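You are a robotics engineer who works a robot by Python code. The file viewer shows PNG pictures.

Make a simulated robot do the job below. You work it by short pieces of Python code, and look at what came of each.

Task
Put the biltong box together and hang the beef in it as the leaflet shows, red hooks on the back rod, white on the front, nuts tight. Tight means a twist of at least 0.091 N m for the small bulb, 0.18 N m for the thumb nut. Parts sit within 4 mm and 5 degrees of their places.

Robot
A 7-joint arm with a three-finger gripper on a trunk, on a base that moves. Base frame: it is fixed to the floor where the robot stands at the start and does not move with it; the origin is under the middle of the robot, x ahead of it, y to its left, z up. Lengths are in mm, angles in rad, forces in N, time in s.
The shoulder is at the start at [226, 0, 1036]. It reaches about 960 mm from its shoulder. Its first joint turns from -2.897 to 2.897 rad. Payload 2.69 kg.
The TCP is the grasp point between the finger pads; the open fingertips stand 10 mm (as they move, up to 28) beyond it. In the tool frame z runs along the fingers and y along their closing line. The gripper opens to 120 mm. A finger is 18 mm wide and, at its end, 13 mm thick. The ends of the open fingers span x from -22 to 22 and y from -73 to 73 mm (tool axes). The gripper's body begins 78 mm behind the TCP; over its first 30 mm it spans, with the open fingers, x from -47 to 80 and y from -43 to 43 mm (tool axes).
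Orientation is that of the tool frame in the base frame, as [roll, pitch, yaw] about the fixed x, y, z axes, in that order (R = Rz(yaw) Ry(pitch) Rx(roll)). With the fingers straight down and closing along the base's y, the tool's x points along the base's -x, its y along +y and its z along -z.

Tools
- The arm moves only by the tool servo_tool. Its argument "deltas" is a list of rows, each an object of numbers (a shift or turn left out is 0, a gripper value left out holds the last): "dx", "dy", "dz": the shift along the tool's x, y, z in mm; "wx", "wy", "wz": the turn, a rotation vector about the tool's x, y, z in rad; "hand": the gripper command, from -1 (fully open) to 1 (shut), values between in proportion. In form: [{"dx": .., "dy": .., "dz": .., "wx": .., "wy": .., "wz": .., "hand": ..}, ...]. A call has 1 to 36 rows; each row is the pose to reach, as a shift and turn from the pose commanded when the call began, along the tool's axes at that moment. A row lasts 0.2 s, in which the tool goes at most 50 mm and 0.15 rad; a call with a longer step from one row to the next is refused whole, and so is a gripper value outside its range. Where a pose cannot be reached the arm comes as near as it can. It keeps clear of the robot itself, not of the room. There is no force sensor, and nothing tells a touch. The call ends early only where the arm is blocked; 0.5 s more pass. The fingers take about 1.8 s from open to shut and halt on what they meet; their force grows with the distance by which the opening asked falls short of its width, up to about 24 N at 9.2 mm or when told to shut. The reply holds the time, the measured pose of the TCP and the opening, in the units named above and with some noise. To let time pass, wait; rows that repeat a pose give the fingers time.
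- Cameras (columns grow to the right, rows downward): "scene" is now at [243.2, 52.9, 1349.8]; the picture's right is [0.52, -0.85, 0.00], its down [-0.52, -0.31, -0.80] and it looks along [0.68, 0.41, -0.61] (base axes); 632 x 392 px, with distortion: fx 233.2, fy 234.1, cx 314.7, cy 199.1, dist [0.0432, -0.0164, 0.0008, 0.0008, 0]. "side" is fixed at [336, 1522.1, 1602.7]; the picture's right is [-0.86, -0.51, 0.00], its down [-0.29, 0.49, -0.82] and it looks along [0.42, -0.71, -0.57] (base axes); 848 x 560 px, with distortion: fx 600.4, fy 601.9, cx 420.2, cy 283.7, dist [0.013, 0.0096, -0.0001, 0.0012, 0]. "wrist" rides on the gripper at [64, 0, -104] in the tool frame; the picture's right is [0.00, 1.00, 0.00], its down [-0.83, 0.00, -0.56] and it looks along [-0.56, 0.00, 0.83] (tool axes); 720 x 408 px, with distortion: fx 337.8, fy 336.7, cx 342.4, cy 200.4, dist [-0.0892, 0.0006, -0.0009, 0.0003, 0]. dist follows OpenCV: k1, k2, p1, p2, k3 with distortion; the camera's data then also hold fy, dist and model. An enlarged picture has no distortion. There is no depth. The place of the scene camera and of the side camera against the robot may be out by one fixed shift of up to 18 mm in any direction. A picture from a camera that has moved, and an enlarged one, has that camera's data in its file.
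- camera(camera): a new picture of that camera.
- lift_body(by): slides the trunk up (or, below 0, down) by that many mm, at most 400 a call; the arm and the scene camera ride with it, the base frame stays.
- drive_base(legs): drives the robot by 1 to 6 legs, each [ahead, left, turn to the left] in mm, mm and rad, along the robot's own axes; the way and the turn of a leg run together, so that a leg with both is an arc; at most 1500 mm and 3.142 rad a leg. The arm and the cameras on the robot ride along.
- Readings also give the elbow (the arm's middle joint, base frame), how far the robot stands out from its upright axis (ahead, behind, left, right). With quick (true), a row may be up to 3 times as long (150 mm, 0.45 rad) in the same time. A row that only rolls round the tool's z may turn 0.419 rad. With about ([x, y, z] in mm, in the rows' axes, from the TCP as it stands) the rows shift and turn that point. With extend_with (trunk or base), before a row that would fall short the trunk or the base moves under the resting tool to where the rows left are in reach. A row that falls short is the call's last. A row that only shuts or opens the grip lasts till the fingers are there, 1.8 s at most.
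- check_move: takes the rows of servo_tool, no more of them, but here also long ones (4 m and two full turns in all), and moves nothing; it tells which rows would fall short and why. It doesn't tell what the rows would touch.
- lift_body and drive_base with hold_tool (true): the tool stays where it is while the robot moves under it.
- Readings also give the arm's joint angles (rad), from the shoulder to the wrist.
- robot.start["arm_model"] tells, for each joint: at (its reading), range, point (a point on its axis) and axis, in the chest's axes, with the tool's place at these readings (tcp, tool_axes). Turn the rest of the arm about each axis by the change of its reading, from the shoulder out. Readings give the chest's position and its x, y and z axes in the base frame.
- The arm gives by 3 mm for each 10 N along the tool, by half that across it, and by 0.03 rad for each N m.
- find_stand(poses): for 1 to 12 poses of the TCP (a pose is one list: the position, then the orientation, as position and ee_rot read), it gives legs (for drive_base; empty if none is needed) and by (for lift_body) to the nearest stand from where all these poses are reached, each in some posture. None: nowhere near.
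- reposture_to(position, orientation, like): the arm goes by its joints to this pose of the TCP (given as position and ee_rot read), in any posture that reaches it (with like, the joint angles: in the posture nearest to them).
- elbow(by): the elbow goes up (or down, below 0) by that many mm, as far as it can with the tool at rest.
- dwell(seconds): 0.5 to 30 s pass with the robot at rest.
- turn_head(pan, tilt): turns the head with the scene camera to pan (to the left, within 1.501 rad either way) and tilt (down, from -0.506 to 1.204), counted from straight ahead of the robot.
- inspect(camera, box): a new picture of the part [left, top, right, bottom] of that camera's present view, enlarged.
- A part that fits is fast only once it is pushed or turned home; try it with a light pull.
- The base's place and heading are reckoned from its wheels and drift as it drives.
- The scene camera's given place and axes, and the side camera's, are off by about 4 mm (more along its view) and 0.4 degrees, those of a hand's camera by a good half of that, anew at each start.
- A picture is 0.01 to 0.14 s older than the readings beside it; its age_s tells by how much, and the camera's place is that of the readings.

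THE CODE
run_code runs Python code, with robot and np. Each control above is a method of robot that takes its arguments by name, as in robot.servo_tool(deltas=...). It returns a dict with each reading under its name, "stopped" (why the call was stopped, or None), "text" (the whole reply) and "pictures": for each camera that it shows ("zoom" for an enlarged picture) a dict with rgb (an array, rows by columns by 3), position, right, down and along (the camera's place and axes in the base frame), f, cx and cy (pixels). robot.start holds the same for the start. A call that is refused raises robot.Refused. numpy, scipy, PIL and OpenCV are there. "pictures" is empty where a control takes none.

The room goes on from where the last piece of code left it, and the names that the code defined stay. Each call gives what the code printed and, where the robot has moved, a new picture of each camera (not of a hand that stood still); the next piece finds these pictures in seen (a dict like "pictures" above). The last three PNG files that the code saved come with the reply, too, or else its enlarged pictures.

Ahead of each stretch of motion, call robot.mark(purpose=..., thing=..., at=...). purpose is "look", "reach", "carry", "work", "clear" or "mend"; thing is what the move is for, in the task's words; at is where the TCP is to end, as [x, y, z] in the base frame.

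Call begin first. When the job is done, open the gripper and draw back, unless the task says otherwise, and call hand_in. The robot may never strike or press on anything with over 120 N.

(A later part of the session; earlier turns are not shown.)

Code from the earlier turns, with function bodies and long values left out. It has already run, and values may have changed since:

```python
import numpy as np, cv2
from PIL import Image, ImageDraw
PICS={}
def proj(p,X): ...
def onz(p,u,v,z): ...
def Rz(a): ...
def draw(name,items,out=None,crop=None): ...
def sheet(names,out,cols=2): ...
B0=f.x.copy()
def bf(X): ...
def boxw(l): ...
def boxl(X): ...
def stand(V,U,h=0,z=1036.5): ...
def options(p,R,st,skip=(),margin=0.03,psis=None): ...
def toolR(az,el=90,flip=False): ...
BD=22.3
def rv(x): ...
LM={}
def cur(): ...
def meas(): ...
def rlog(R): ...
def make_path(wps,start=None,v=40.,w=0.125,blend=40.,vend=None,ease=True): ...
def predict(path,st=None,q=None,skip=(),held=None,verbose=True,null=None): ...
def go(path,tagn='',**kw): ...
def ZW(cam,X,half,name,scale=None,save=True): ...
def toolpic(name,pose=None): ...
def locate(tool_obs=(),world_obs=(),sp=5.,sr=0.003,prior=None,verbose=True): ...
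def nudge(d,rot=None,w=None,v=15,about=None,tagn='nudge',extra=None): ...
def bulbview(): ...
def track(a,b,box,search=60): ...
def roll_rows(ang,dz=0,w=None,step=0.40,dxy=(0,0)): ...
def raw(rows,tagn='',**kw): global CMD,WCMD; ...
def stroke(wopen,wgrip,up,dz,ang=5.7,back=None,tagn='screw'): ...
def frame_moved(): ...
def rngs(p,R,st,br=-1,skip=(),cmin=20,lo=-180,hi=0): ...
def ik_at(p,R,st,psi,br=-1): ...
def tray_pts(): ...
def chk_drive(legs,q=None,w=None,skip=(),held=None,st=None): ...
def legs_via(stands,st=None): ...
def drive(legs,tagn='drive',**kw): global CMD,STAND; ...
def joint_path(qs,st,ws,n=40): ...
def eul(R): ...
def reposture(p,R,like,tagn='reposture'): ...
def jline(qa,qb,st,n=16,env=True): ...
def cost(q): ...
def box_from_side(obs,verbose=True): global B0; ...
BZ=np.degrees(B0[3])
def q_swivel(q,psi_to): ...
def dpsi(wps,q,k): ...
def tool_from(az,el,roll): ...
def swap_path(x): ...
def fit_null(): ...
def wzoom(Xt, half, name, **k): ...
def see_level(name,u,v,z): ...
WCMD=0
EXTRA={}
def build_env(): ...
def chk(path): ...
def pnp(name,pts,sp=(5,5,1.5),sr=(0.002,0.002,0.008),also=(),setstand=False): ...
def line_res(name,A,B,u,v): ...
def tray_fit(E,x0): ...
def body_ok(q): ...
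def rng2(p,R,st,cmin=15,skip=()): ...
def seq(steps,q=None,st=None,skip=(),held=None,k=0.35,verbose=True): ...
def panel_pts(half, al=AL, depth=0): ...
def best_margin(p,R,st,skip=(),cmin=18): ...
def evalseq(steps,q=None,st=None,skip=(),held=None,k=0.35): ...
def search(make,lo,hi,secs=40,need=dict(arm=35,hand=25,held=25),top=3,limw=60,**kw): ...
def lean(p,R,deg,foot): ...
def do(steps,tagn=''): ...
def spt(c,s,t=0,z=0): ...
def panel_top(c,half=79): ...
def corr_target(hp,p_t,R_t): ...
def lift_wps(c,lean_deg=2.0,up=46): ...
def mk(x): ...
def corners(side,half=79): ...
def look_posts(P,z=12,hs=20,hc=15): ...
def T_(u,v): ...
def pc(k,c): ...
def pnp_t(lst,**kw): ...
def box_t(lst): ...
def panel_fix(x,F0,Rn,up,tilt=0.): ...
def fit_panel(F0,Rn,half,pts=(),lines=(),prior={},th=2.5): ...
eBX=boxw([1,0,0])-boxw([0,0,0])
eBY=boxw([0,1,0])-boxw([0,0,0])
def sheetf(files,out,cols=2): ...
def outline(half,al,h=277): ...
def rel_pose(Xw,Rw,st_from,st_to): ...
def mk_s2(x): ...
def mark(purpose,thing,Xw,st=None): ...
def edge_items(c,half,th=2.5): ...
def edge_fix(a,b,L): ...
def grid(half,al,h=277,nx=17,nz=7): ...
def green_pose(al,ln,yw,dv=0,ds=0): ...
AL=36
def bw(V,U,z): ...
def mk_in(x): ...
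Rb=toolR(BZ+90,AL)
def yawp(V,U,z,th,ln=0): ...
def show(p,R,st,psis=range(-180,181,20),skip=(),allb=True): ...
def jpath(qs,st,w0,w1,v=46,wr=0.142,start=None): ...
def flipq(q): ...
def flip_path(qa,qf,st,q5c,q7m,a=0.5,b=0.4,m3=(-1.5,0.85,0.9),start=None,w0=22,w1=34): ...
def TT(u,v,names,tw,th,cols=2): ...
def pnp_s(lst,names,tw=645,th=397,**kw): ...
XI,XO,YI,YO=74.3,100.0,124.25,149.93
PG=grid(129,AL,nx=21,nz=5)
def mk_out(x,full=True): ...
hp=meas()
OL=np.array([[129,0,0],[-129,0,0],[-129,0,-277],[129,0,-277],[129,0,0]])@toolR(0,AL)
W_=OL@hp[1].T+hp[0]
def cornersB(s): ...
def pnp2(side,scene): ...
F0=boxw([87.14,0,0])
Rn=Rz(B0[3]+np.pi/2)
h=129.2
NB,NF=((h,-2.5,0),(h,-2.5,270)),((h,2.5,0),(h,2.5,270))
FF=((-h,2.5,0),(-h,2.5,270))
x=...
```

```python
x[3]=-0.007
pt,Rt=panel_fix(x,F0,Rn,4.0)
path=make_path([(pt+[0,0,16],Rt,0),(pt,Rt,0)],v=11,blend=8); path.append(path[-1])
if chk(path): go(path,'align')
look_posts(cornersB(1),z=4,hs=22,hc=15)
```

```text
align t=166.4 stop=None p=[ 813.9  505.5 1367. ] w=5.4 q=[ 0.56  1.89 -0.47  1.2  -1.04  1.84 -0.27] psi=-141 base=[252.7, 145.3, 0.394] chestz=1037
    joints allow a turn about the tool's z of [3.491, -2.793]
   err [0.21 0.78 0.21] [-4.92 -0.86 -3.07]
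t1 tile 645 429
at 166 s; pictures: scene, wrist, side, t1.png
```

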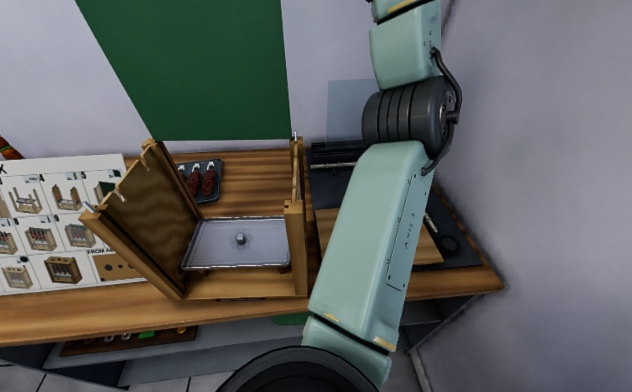

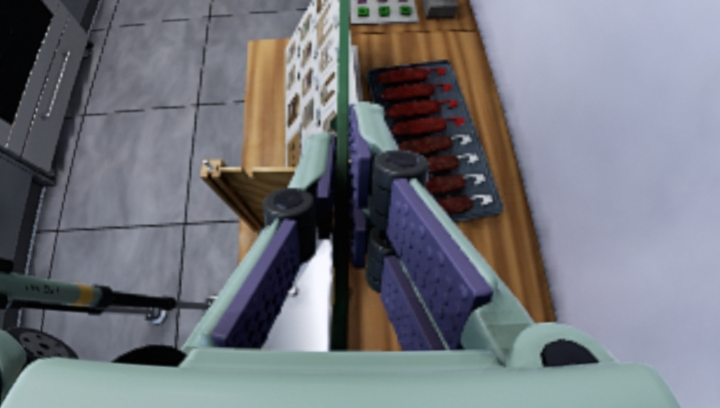

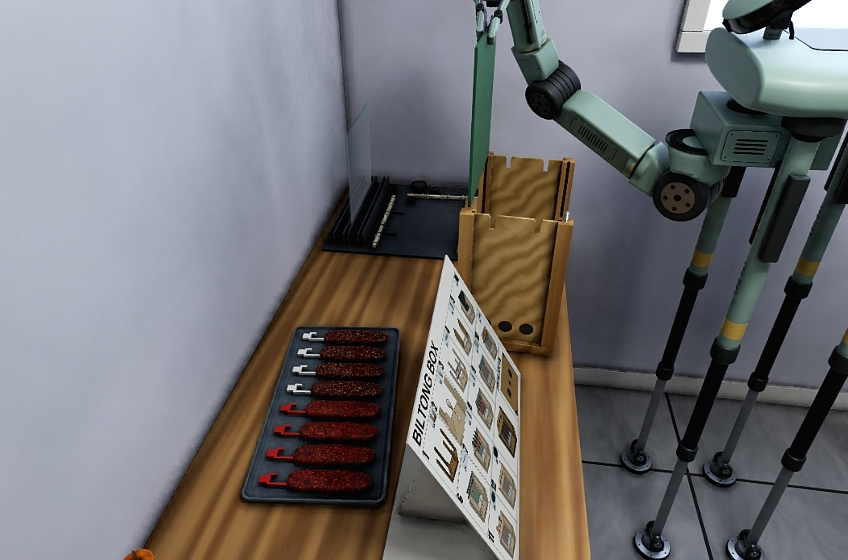

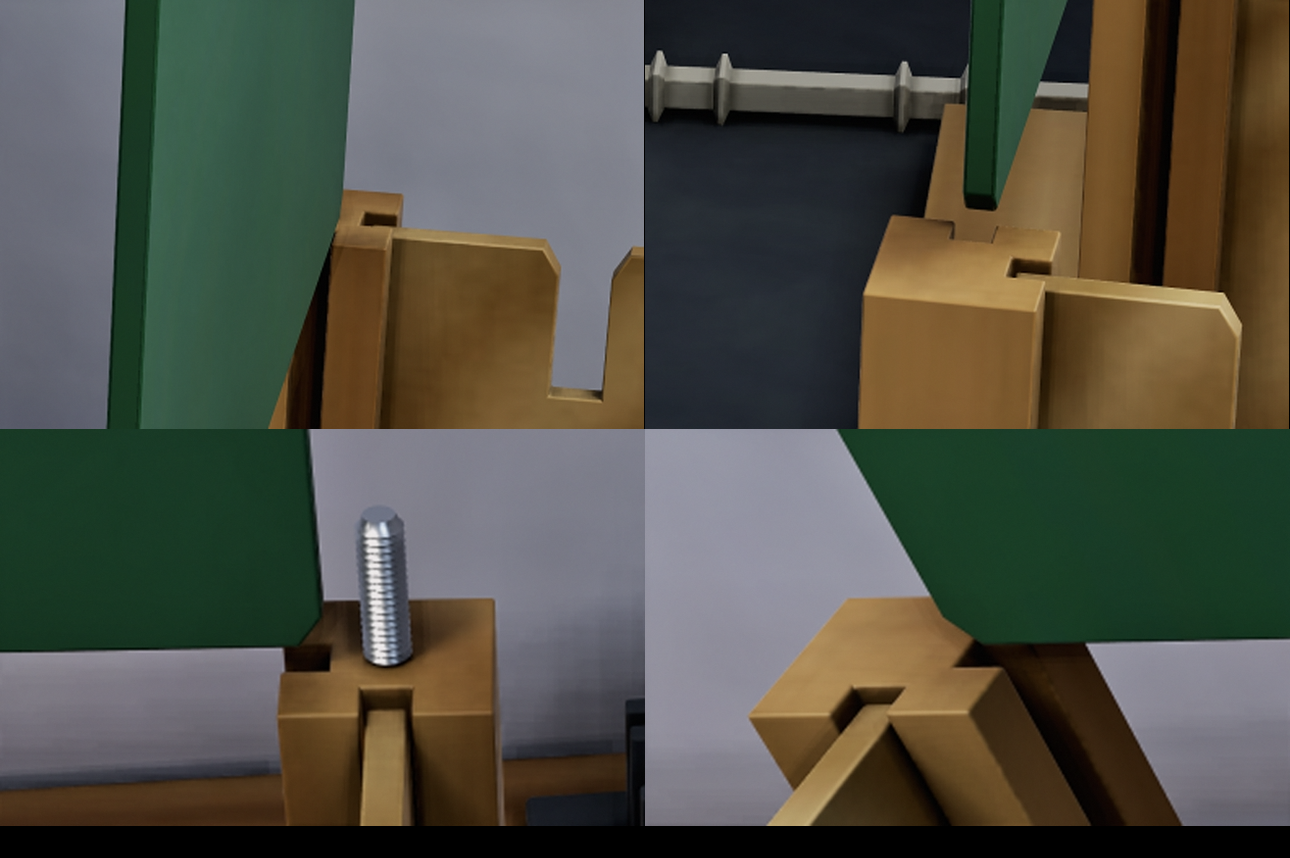

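```python
pnp2([((XI,-YO),402,194),((XI,-YI),391,250),((83.9,-YI),331,247),((XO,YI),892,215),((XI,YI),1060,231),((XI,YO),1042,312),((XO,YO),864,294),((90.2,YI),954,221),((83.9,YI),997,226),((90.2,130.2),949,238),((83.9,130.2),992,242)],
     [((XO,-YO),494,599),((XI,-YO),497,712),((XI,-YI),278,716),((83.9,-YI),281,673),((83.9,-130.2),330,671),((XO,YO),847,600),((XI,YI),970,713),((XI,YO),750,717),((83.9,YI),1003,667),((83.9,130.2),954,668)])
x=fit_panel(F0,Rn,h,pts=[((-h,2.5,4),341,207),((-h+3,2.5,0),338,224),((h,-2.5,4),964,191),((h,2.5,4),997,194),((h-3,-2.5,0),966,207),((h-3,2.5,0),996,210),
   ((-h,2.5,4),322,613),((-h+3,2.5,0),298,646),((h,2.5,4),942,616),((h-3,2.5,0),986,645)],lines=[(*NB,126,2),(*NB,107,425),(*NF,157,2),(*NF,139,425),(*FF,355,2),(*NB,971,2),(*NF,1003,2),(*FF,308,432),(*NF,837,432)])
```

```text
pnp [ 0.64  0.86 -0.31] [-0.21 -0.49 -0.69] res px 6.2
  pnp [-0.37 -0.62  0.33] [-0.63 -0.45 -1.04] res px 3.5
panel: off (along,normal,up) [-0.7   0.68  3.14] rot mrad [ 0.58  0.29 -0.28] sd [0.07 0.09 0.08] [1.3  0.61 0.63] res 12.2
  corners [array([-0.7 ,  0.72,  3.18]), array([-0.7 ,  0.64,  3.1 ])]
at 166 s; pictures: none, as the robot has not moved
```

```python
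def Wp(x,L): return F0+Rn@(x[:3]+rv(x[3:])@np.array(L,float))
for L,u,v in [((-h,2.5,4),341,207),((-h+3,2.5,0),338,224),((h,-2.5,4),964,191),((h,2.5,4),997,194),((h-3,-2.5,0),966,207),((h-3,2.5,0),996,210),((-h,2.5,4),322,613),((-h+3,2.5,0),298,646),((h,2.5,4),942,616),((h-3,2.5,0),986,645)]:
    n,uu,vv=T_(u,v); print(n,L,proj(n,Wp(x,L))[0]-(uu,vv))
for X,u,v in [((XI,-YO),402,194),((XI,-YI),391,250),((83.9,-YI),331,247),((XO,YI),892,215),((XI,YI),1060,231),((XI,YO),1042,312),((XO,YO),864,294),((90.2,YI),954,221),((83.9,YI),997,226),((90.2,130.2),949,238),((83.9,130.2),992,242)]:
    n,uu,vv=T_(u,v); print(n,X,proj(n,boxw([*X,0]))[0]-(uu,vv))
from PIL import ImageOps
im=Image.fromarray(PICS['A0']['rgb']).crop((370,210,560,380)).resize((1140,1020),Image.BICUBIC); ImageOps.autocontrast(im).save('t2.png')
```

```text
A0 (-129.2, 2.5, 4) [ -1.07 -12.17]
A0 (-126.19999999999999, 2.5, 0) [-1.55 -1.52]
A1 (129.2, -2.5, 4) [-2.31  1.64]
A1 (129.2, 2.5, 4) [-2.25  1.86]
A1 (126.19999999999999, -2.5, 0) [-2.27  0.5 ]
A1 (126.19999999999999, 2.5, 0) [0.65 0.71]
B0 (-129.2, 2.5, 4) [2.64 6.25]
B0 (-126.19999999999999, 2.5, 0) [4.14 2.96]
B1 (129.2, 2.5, 4) [-2.77  0.19]
B1 (126.19999999999999, 2.5, 0) [-4.87  0.04]
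A0 (74.3, -149.93) [2.72 0.79]
A0 (74.3, -124.25) [-3.62 -0.55]
A0 (83.9, -124.25) [ 2.62 -1.96]
A1 (100.0, 124.25) [0.11 0.07]
A1 (74.3, 124.25) [0.85 0.7 ]
A1 (74.3, 149.93) [-6.22 -1.26]
A1 (100.0, 149.93) [-0.07 -0.54]
A1 (90.2, 124.25) [2.28 0.4 ]
A1 (83.9, 124.25) [ 0.65 -0.53]
A1 (90.2, 130.2) [1.12 1.35]
A1 (83.9, 130.2) [-0.34  1.46]
at 166 s; pictures: t2.png
```

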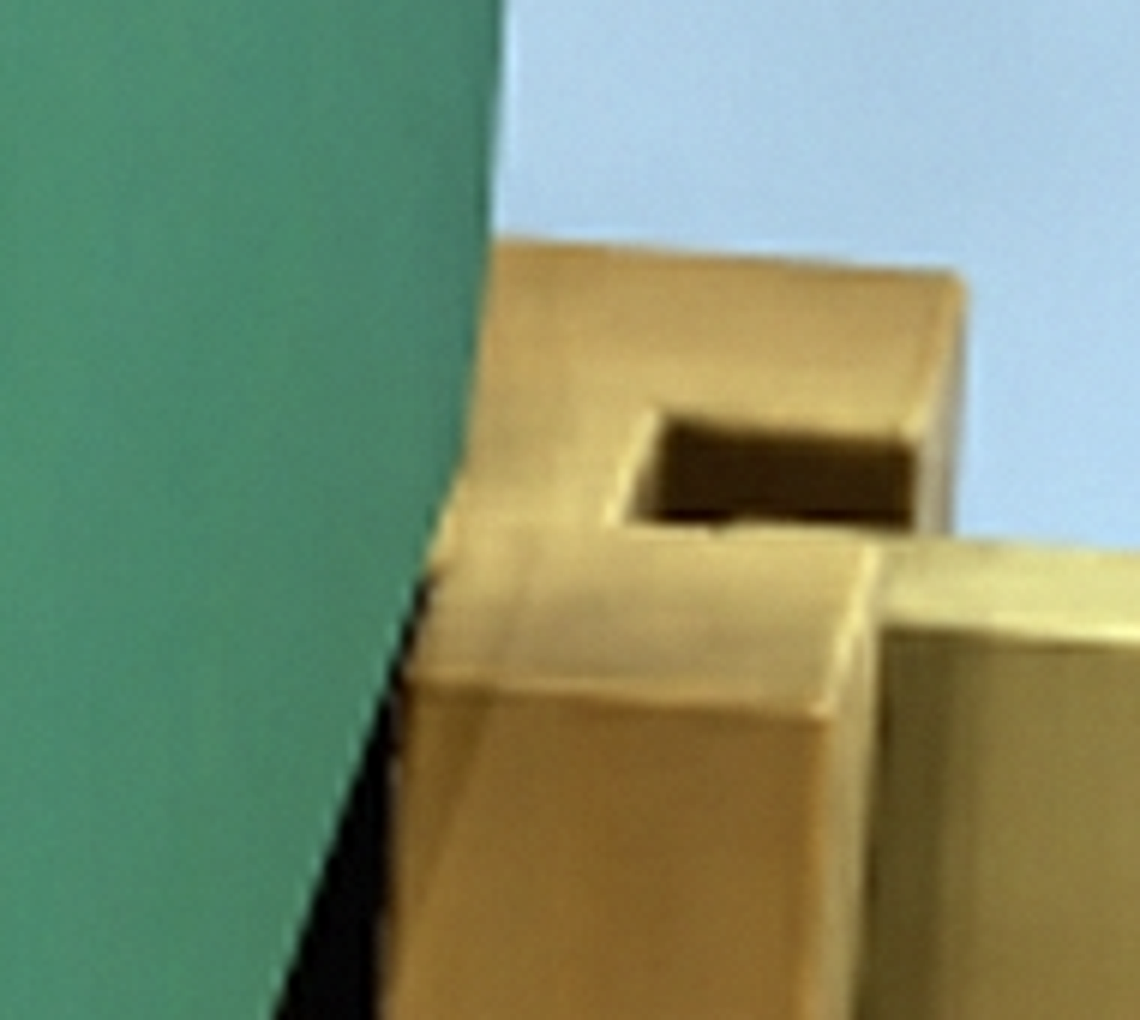

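```python
p,R=cur(); p2=p+0.85*eBX+0.4*eBY; R=rv([0,0,0.002])@R
path=[(p2,R,0),(p2+[0,0,-1],R,0),(p2+[0,0,-3],R,0),(p2+[0,0,-5.5],R,0),(p2+[0,0,-8],R,0)]
go(path,'enter'); look_posts(cornersB(1),z=4,hs=22,hc=15)
```

```text
enter t=167.7 stop=None p=[ 814.9  505.8 1360.2] w=5.4 q=[ 0.56  1.87 -0.47  1.23 -1.04  1.83 -0.27] psi=-141 base=[252.7, 145.3, 0.394] chestz=1037
    joints allow a turn about the tool's z of [3.491, -2.793]
   err [0.53 0.43 1.41] [-5.66  1.38 -2.85]
t1 tile 645 429
at 168 s; pictures: scene, wrist, side, t1.png
```

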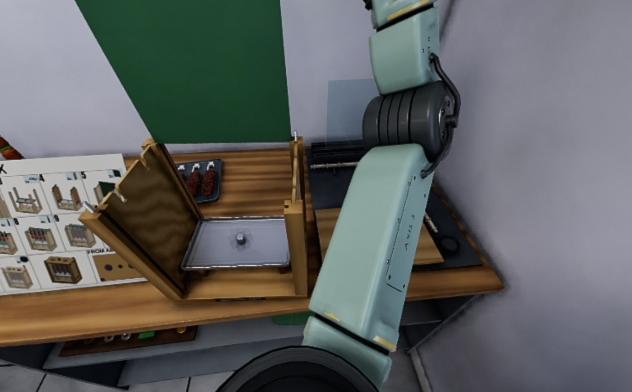

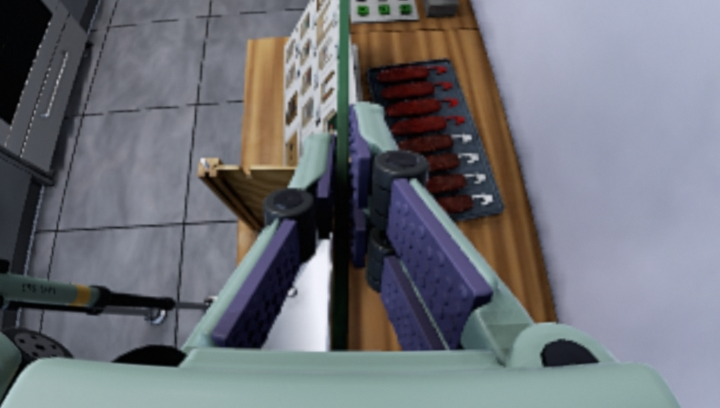

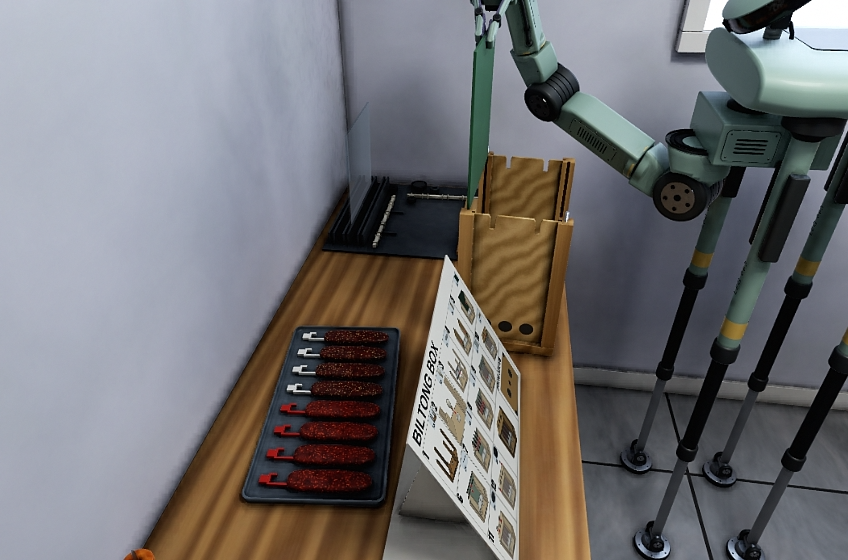

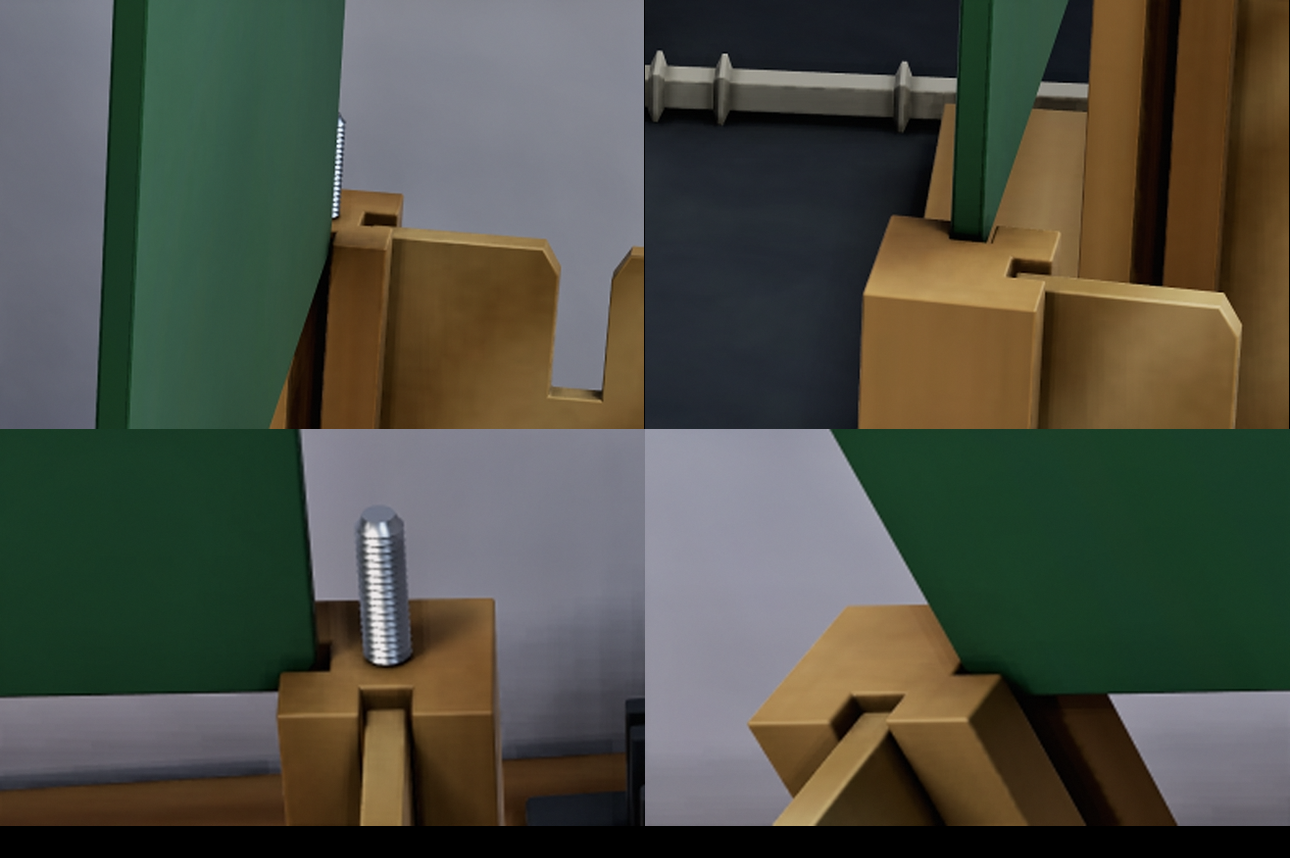

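```python
p,R=cur()
path=make_path([(p-0.4*eBY-0.3*eBX+[0,0,-264],R,None)],v=22)
predict(path)
if chk(path): go(path,'lower')
look_posts(cornersB(1),z=8,hs=26,hc=15)
```

```text
rows 14 arm 57 upper/postFR @0 | hand 29 hand/studBR @13  | lim 0.21 j6 @0  psi [-138, -134, -130, -128, -125, -123, -122] -121 q [ 0.96  1.42 -0.9   1.93 -1.02  1.4  -0.43]
lower t=171.3 stop=None p=[ 815.7  506.2 1097.4] w=5.4 q=[ 0.81  1.27 -0.72  1.92 -1.18  1.6  -0.34] psi=-136 base=[252.7, 145.3, 0.394] chestz=1037
    joints allow a turn about the tool's z of [4.014, -2.618]
   err [1.49 1.3  2.61] [-1.69 -1.05  2.31]
t1 tile 645 429
at 171 s; pictures: scene, wrist, side, t1.png
```

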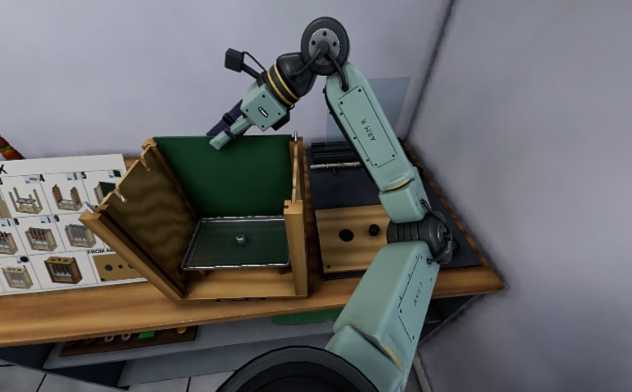

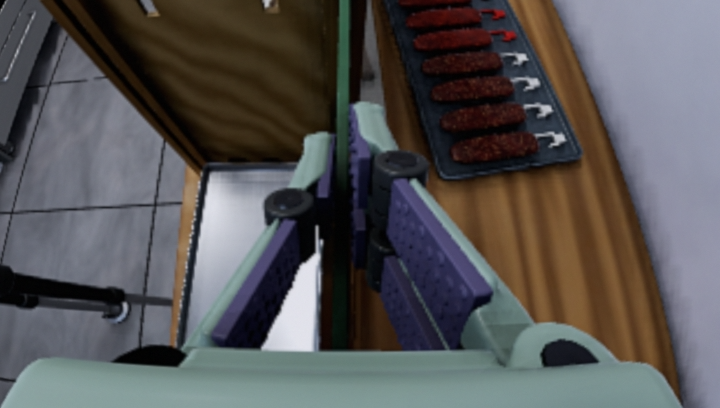

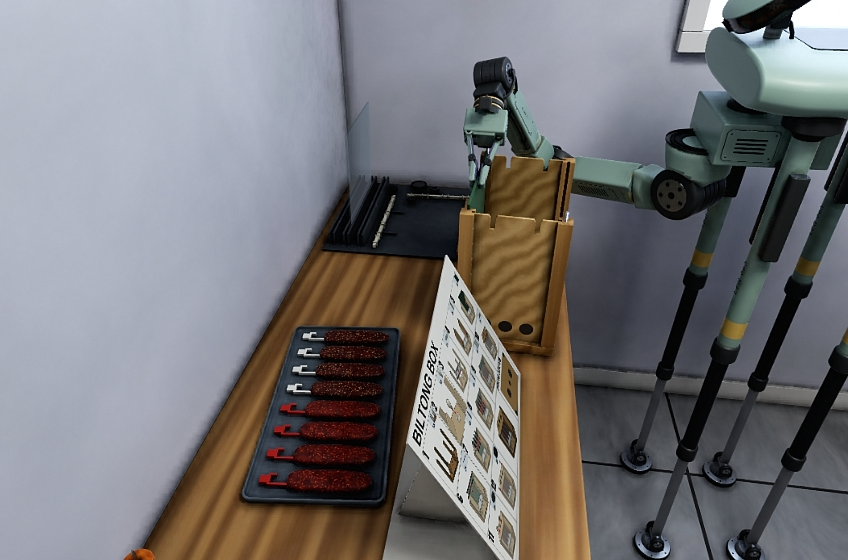

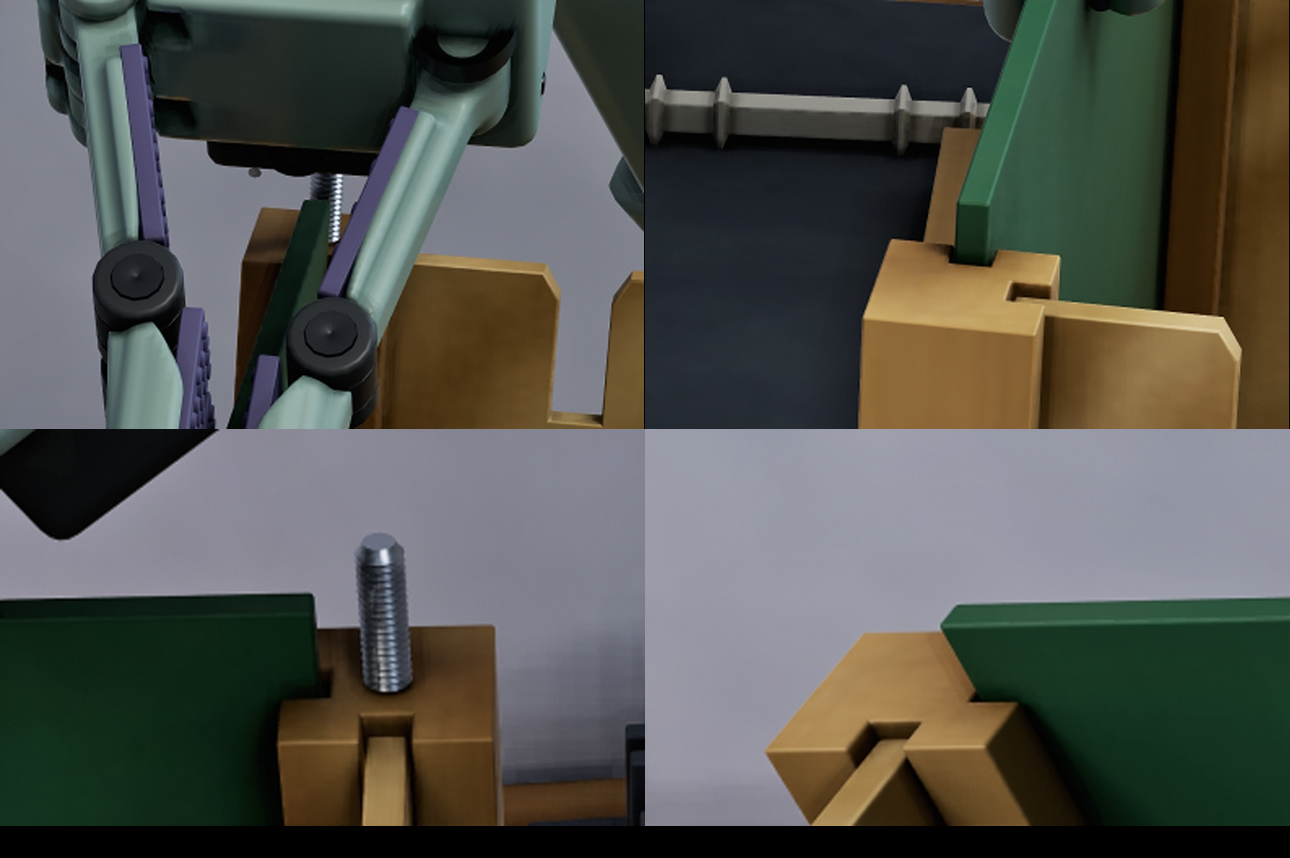

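```python
p,R=cur(); p2=p+[0,0,-11.3]
path=make_path([(p2,R,None)],v=6)+[(p2,R,WCMD)]
go(path,'seat')
mark('clear','green back panel',p2+[0,0,60])
go([(p2,R,24)],'open')
look_posts(cornersB(1),z=8,hs=26,hc=15)
EXTRA['panelB']=(84.6,89.6,-130,130,-279,-2); build_env()
```

```text
seat t=172.5 stop=None p=[ 814.3  505.8 1086.9] w=5.4 q=[ 0.82  1.25 -0.73  1.93 -1.2   1.6  -0.35] psi=-136 base=[252.7, 145.3, 0.394] chestz=1037
    joints allow a turn about the tool's z of [4.014, -2.618]
   err [0.09 0.9  3.41] [-1.69 -1.05  0.31]
open t=173.3 stop=None p=[ 814.3  505.8 1086.8] w=24.0 q=[ 0.82  1.25 -0.73  1.93 -1.2   1.6  -0.35] psi=-136 base=[252.7, 145.3, 0.394] chestz=1037
    joints allow a turn about the tool's z of [4.014, -2.618]
   err [0.09 0.9  3.31] [-1.69 -1.05  0.31]
t1 tile 645 429
at 173 s; pictures: scene, wrist, side, t1.png
```

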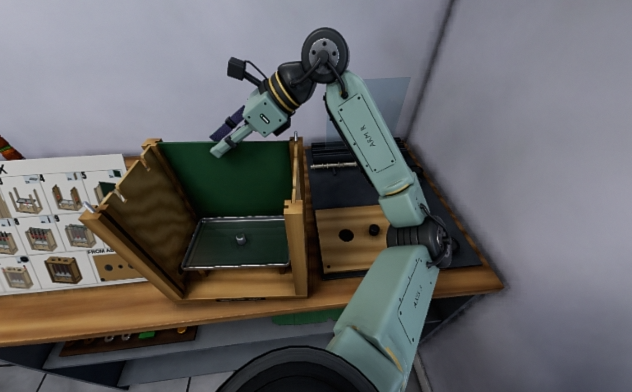

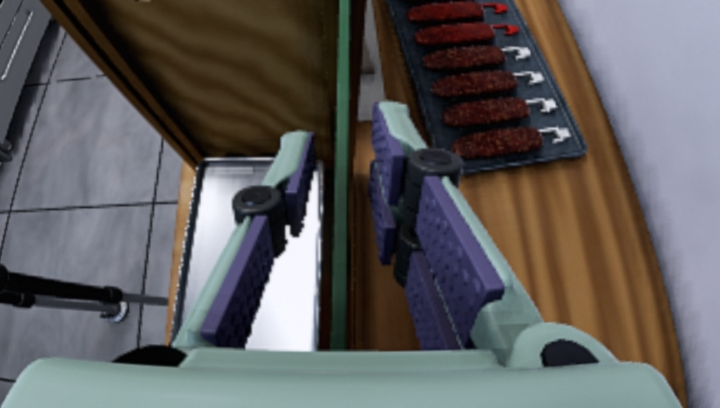

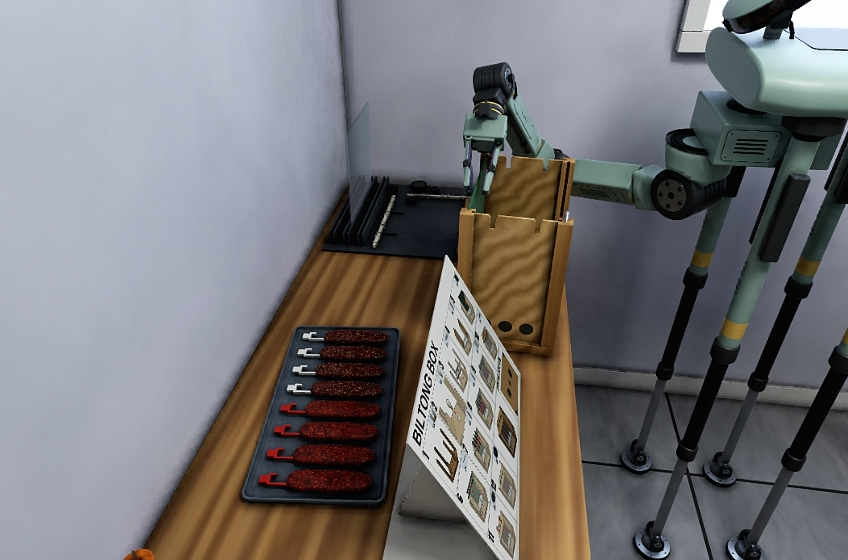

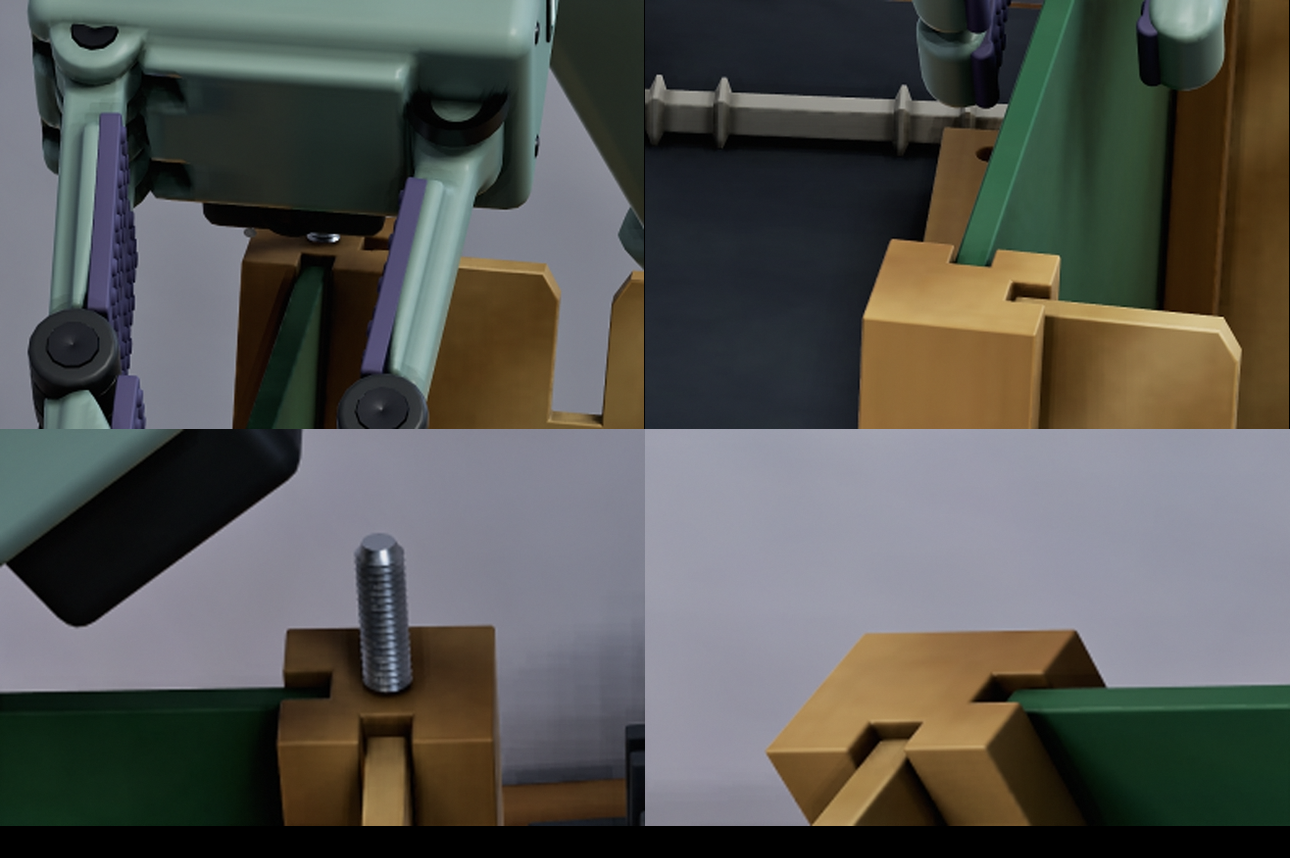

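```python
ZW('side',bw(1135,-335,797),16,'A0',scale=0.76,save=False); ZW('side',bw(1075,-335,797),16,'A1',scale=0.76,save=False)
ZW('side',bw(1209,-60,797),20,'A2',scale=0.76,save=False); ZW('side',bw(1209,-250,797),20,'A3',scale=0.76,save=False)
sheet(['A0','A1','A2','A3'],'t1')
print({k:(bf(v) if np.shape(v)==(3,) else v) for k,v in LM.items()})
```

```text
t1 tile 644 429
{'BL_BL': array([ 989.52,  308.03, 1084.68]), 'BL_BR': array([ 985.55,  282.75, 1084.61]), 'BL_FL': array([ 964.22,  312.07, 1084.64]), 'BL_FR': array([ 960.12,  286.9 , 1084.64]), 'BR_BL': array([ 946.77,   37.1 , 1084.6 ]), 'BR_BR': array([ 942.79,   12.06, 1084.61]), 'BR_FL': array([ 921.1 ,   41.26, 1084.61]), 'BR_FR': array([ 917.26,   15.91, 1084.58]), 'BR_S': array([ 932.01,   26.74, 1103.84]), 'FL_BR': array([ 813.33,  310.13, 1084.65]), 'FL_FL': array([ 791.92,  339.03, 1084.59]), 'FL_FR': array([ 787.99,  313.88, 1084.62]), 'FL_S': array([ 802.66,  324.51, 1103.84]), 'FR_BL': array([ 774.54,   64.67, 1084.64]), 'FR_BR': array([ 770.72,   38.95, 1084.59]), 'FR_FL': array([ 749.17,   68.4 , 1084.69]), 'FR_FR': array([ 745.06,   43.02, 1084.57]), 'bulb': array([1097.9 , -375.12,  823.9 ]), 'cL': array([1278.6 ,  -85.25, 1064.48]), 'cR': array([1280.6 , -342.89, 1064.51]), 'gL': array([1327.21,  -84.86, 1064.45]), 'gR': array([1328.81, -342.57, 1064.52]), 'lidcBR': array([ 997.41, -315.57,  803.85]), 'lidcFR': array([ 797.32, -316.99,  803.91]), 'lidholeBR': array([ 984.61, -302.56,  803.87]), 'lidholeFL': array([808.49, -30.28, 803.89]), 'lidknob': array([ 896.13, -165.98,  828.66]), 'matFR': array([ 788.85, -420.23,  785.56]), 's1L': array([1250.44,  -40.42, 1064.47]), 's1R': array([1251.88, -198.08, 1064.55]), 's2L': array([1251.59, -229.53, 1064.49]), 's2R': array([1252.8 , -387.95, 1064.47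]), 'sock': array([867.42, 175.97, 822.58]), 'supL_BR': array([929.83, 252.1 , 869.21]), 'supL_FL': array([832.81, 277.99, 869.07]), 'supR_BRtop': array([901.47,  74.53, 869.21]), 'supR_FLtop': array([805.06,  99.89, 869.05]), 'supR_FRbot': array([804.02,  89.24, 805.97]), 'supR_FRtop': array([804.34,  89.44, 869.17]), 'trayknob': array([1081.98, -143.38,  810.82]), 'vent2': array([ 844.14, -354.93,  804.19])}
at 173 s; pictures: t1.png
```

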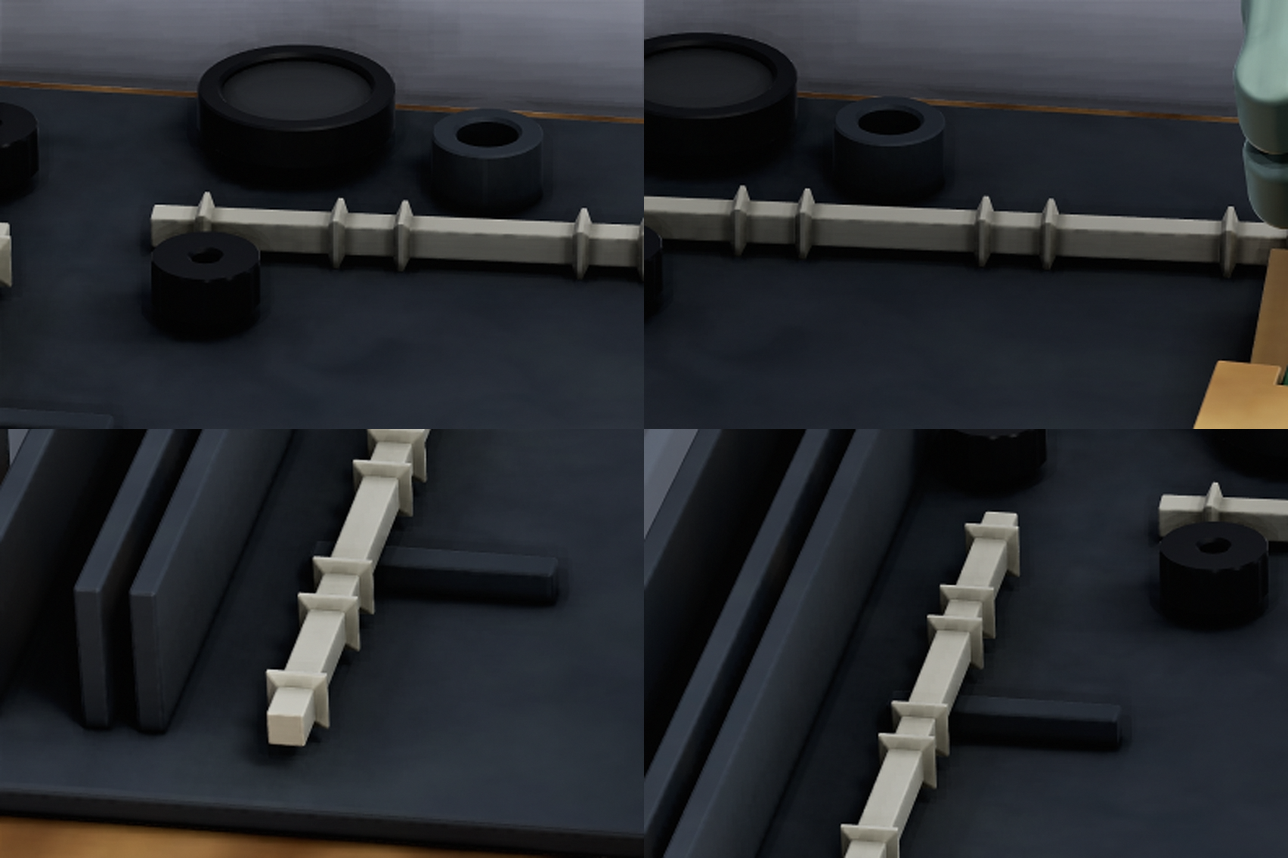

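```python
e1=onz(PICS['A2'],287,716-429,801); e2=onz(PICS['A3'],1002-644,514-429,801); print('rod1 ends',bf(e1),bf(e2),np.linalg.norm(e1-e2))
f1=onz(PICS['A0'],207,192,800); f2=onz(PICS['A1'],1230-644,206,800); print('rod2 far collar corners',bf(f1),bf(f2),np.linalg.norm(f1-f2))
d1=(e1-e2)/np.linalg.norm(e1-e2); C1=0.5*(e1+e2)-[0,0,4]; az1=np.degrees(np.arctan2(d1[1],d1[0]))
d2=(f1-f2)/np.linalg.norm(f1-f2); C2=f1-130*d2+7*np.cross([0,0,1],d2)-[0,0,7]; az2=np.degrees(np.arctan2(d2[1],d2[0]))
print(bf(C1),az1-BD,bf(C2),az2-BD)
def rngf(p,R,st,br=1,cmin=20,skip=()):
    o=[x for x in options(p,R,st,skip,0.03,psis=np.radians(np.arange(-180,1,5))) if x[1][5]*br>0 and body_ok(x[1]) and x[1][1]>0 and x[3]>cmin]
    ok=sorted(set(int(round(np.degrees(x[0]))) for x in o)); runs=[]
    for a_ in ok:
        if runs and a_-runs[-1][1]<=5: runs[-1][1]=a_
        else: runs.append([a_,a_])
    return (','.join('%d:%d'%tuple(r) for r in runs)+' q7 %.1f'%o[len(o)//2][1][6]) if o else '.'
for V,U in ((514,47),(540,0),(560,-30),(590,-30),(560,40),(600,20),(560,-80)):
    st=stand(V,U)
    print(V,U,'| r1',rngf(C1-30*d1+[0,0,21],toolR(az1),st),'| r2',rngf(C2+30*d2+[0,0,23],toolR(az2),st),'| B',rngf(boxw([40,-30,55]),toolR(BZ+90),st),rngf(boxw([40,-30,-5]),toolR(BZ+90),st),'| F',rngf(boxw([-40,30,55]),toolR(BZ+90),st),rngf(boxw([-40,30,-5]),toolR(BZ+90),st))
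```

```text
rod1 ends [1208.6  -22.3  801. ] [1210.92 -310.16  801.  ] 287.8738607370424
rod2 far collar corners [1162.61 -337.06  800.  ] [1009.87 -344.34  800.  ] 152.9118812735374
[1209.76 -166.23  797.  ] 90.46288924632715 [1032.42 -336.26  793.  ] 2.7307188766620953
514 47 | r1 . | r2 -140:-35 q7 -0.2 | B -85:-80 q7 -0.3 -90:-75 q7 -0.3 | F -85:-80 q7 -0.0 -95:-75 q7 0.0
540 0 | r1 -160:-35 q7 -1.5 | r2 -125:-35 q7 0.0 | B -85:-80 q7 -0.2 -90:-75 q7 -0.2 | F -85:-80 q7 0.1 -95:-75 q7 0.2
560 -30 | r1 -140:-35 q7 -1.4 | r2 -120:-40 q7 0.1 | B -85:-80 q7 -0.1 -90:-75 q7 -0.1 | F -85:-80 q7 0.2 -95:-75 q7 0.3
590 -30 | r1 -130:-30 q7 -1.3 | r2 -120:-105,-75:-45 q7 0.1 | B -85:-80 q7 -0.0 -95:-75 q7 0.1 | F -85:-80 q7 0.3 -95:-75 q7 0.4
560 40 | r1 -155:-35 q7 -1.5 | r2 -130:-30 q7 -0.1 | B -85:-80 q7 -0.2 -95:-75 q7 -0.2 | F -85:-80 q7 0.1 -95:-75 q7 0.2
600 20 | r1 -130:-30 q7 -1.4 | r2 -120:-40 q7 0.0 | B -85:-80 q7 -0.1 -95:-75 q7 -0.0 | F -85:-80 q7 0.3 -90:-75 q7 0.3
560 -80 | r1 -135:-35 q7 -1.2 | r2 -50:-45 q7 0.1 | B -85:-80 q7 -0.0 -90:-75 q7 0.0 | F -85:-80 q7 0.3 -90:-75 q7 0.3
at 173 s; pictures: none, as the robot has not moved
```

```python
EL=80
def rod_grip(Cc,az,s,el=EL,tip=-1.5):
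    "TCP pose whose finger axis crosses the rod's axis at s along it, fingertips' middle 'tip' below that axis"
    R=toolR(az,el); d=np.array([np.cos(np.radians(az)),np.sin(np.radians(az)),0]); X=Cc+s*d+[0,0,2.5]
    return X-R[:,2]*(28.5+(tip-2.5)/np.sin(np.radians(el))),R
def rod_pts(s,el=EL,tip=-1.5):
    p,R=rod_grip(np.zeros(3),0,s,el,tip); return (np.array([[x,0,-7] for x in np.linspace(-143,143,20)])-p)@R
p0,R0=cur()
g1,Rg1=rod_grip(C1,az1,-30,tip=-3); g2,Rg2=rod_grip(C2,az2,30,tip=-1.5)
def seatpose(bx,s,z,tip): return rod_grip(boxw([bx,0,z]),BZ+90,s,tip=tip)
print(bf(g1),bf(g2))
def mk_rods(x):
    V1,U1,a,b,c,a2,b2,c2,a3,b3,c3,a4,b4,c4=x
    hB,RB=seatpose(40,-30,32,-3); sB,_=seatpose(40,-30,-26,-3); hF,RF=seatpose(-40,30,32,-1.5); sF,_=seatpose(-40,30,-26,-1.5)
    return [('h',None,('panelB',)),('m',[(p0+[0,0,55],R0,24)]),('d',[(V1,U1)]),('h',None,()),
            ('m',[(bw(a,b,c),toolR(BZ+90,62),24),(g1+[0,0,60],Rg1,22)]),('h',None,('rack','bench')),('m',[(g1,Rg1,22)],dict(v=20)),
            ('h',rod_pts(-30,tip=-3),('bench','rack')),('m',[(g1+[0,0,30],Rg1,0),(bw(a2,b2,c2),Rg1,0),(hB,RB,0)]),('h',None,()),('m',[(sB,RB,0)],dict(v=20)),
            ('m',[(sB+[0,0,50],RB,24),(bw(a3,b3,c3),toolR(BZ+60,EL),24),(g2+[0,0,60],Rg2,24)]),('h',None,('bench',)),('m',[(g2,Rg2,24)],dict(v=20)),
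            ('h',rod_pts(30),('bench',)),('m',[(g2+[0,0,40],Rg2,0),(bw(a4,b4,c4),toolR(BZ+35,EL),0),(hF,RF,0)]),('h',None,()),('m',[(sF,RF,0)],dict(v=20))]
xb=search(mk_rods,[530,-50,1000,-100,1050,1030,-180,1090,900,-150,1100,880,-260,1100],[600,50,1150,80,1180,1180,-20,1170,1050,20,1170,1050,-80,1180],secs=150,need=dict(arm=40,hand=25,held=15),limw=100)
seq(mk_rods(xb))
```

```text
[1210.03 -200.21  822.07] [1058.15 -335.03  819.57]
396 113.1 [ 580.   -9. 1040.  -14. 1123. 1109.  -56. 1111.  942.  -24. 1170.  990. -103. 1156.] {'rows': 94.0, 'arm': 23.64, 'hand': 18.67, 'held': 9.92, 'short': 0.01, 'body': 0.0, 'lim': 0.09}
396 113.4 [ 576.   -7. 1078.   14. 1061. 1080.  -20. 1131.  985.    8. 1170. 1035.  -80. 1164.] {'rows': 95.0, 'arm': 23.64, 'hand': 18.57, 'held': 9.53, 'short': 0.01, 'body': 0.0, 'lim': 0.1}
396 113.6 [ 576.   12. 1030.   28. 1068. 1053.  -29. 1130.  990.   19. 1163. 1050.  -92. 1171.] {'rows': 95.0, 'arm': 23.64, 'hand': 18.58, 'held': 9.97, 'short': 0.01, 'body': 0.0, 'lim': 0.09}
  rows 3 arm 82 fore/studBR @0 | hand 34 hand/studBR @0  | lim 0.43 j6 @0  psi [-134, -132, -130] -130 q [ 0.84  1.41 -0.74  1.85 -1.07  1.54 -0.34]
  drive: arm 90 upper/postFR @9 | hand 56 hand/studBR @2  | base 66 end shoulder [579.6   -9.06] -0.0
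  rows 14 arm 39 wrist/clear @13 | hand 26 hand/clear @13  | lim 0.19 j6 @4  psi [-127, -118, -109, -103, -97, -93, -90] -89 q [ 0.82  1.68 -1.53  0.92 -1.34  1.65 -1.45]
  rows 5 arm 24 wrist/clear @4 | hand 26 hand/clear @4  | lim 0.38 j6 @0  psi [-89, -89, -89, -88, -88] -88 q [ 0.83  1.61 -1.59  0.95 -1.36  1.56 -1.46]
  rows 18 arm 26 wrist/clear @0 | hand 23 finger/panelB @14 | held 10 studBR @15 | lim 0.10 j2 @16  psi [-88, -87, -86, -85, -84, -83] -84 q [ 0.87  2.06 -0.9   1.93 -0.81  1.75 -0.12]
  rows 5 arm 90 upper/postFR @2 | hand 25 finger/panelB @1  | lim 0.14 j2 @0  psi [-86, -87, -88, -88, -88] -88 q [ 0.85  1.93 -0.95  2.07 -0.92  1.71 -0.06]
  rows 18 arm 27 fore/wallR @17 | hand 19 finger/panelB @0  | lim 0.12 j6 @4  psi [-89, -93, -93, -91, -90, -89] -88 q [ 1.45  1.68 -1.49  1.6  -1.47  1.47  0.11]
  rows 5 arm 25 fore/wallR @4 | hand 70 hand/wallR @4  | lim 0.49 j2 @0  psi [-88, -88, -88, -88, -88] -88 q [ 1.45  1.61 -1.57  1.62 -1.55  1.4   0.12]
  rows 21 arm 25 fore/wallR @0 | hand 21 finger/studBR @14 | held 17 studBR @14 | lim 0.09 j2 @18  psi [-88, -88, -88, -88, -88, -85, -82] -82 q [ 0.65  2.07 -0.82  2.02 -0.79  1.74  0.2 ]
  rows 5 arm 69 upper/postFR @4 | hand 83 finger/postFL @4  | lim 0.13 j2 @0  psi [-84, -85, -86, -87, -87] -87 q [ 0.62  1.94 -0.88  2.16 -0.9   1.7   0.28]
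at 173 s; pictures: none, as the robot has not moved
```

```python
do.held=None; do.skip=('panelB',)
ok=do([('m',[(p0+[0,0,55],R0,24)])],'up')
mark('reach','rod',g1)
if ok: ok=do([('h',None,()),('d',[(578,10)])])
P=[boxw([-87,-137,0]),boxw([87,-137,0]),boxw([-87,137,0]),boxw([87,137,0])]
def look4():
    for i,X in enumerate([boxw([-87,-137,0]),boxw([87,-137,0]),boxw([-87,137,0]),boxw([87,137,0])]): ZW('scene',X,24,'B%d'%i,scale=1.02,save=False)
    sheet(['B0','B1','B2','B3'],'t1')
look4()
```

```text
rows 3 arm 81 fore/studBR @0 | hand 34 hand/studBR @0  | lim 0.44 j6 @0  psi [-134, -132, -130] -130 q [ 0.84  1.41 -0.74  1.85 -1.07  1.54 -0.34]
up t=174.4 stop=None p=[ 814.1  504.2 1140.8] w=24.0 q=[ 0.78  1.37 -0.67  1.85 -1.13  1.61 -0.3 ] psi=-136 base=[252.7, 145.3, 0.394] chestz=1037
    joints allow a turn about the tool's z of [3.84, -2.793]
   err [-0.11 -0.7   2.31] [-3.59 -1.68  0.31]
  drive: arm 72 upper/postFR @9 | hand 35 finger/panelB @0  | base 67 end shoulder [578.  10.] -0.0
drive t=175.7 stop=None p=[ 889.9  495.9 1140.8] w=24.0 q=[ 0.78  1.37 -0.67  1.85 -1.13  1.61 -0.3 ] psi=-136 base=[327.4, 134.5, 0.392] chestz=1038
   shoulder [ 578.94   10.08 1038.4 ] heading -0.1
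t1 tile 645 397
at 176 s; pictures: scene, wrist, side, t1.png
```

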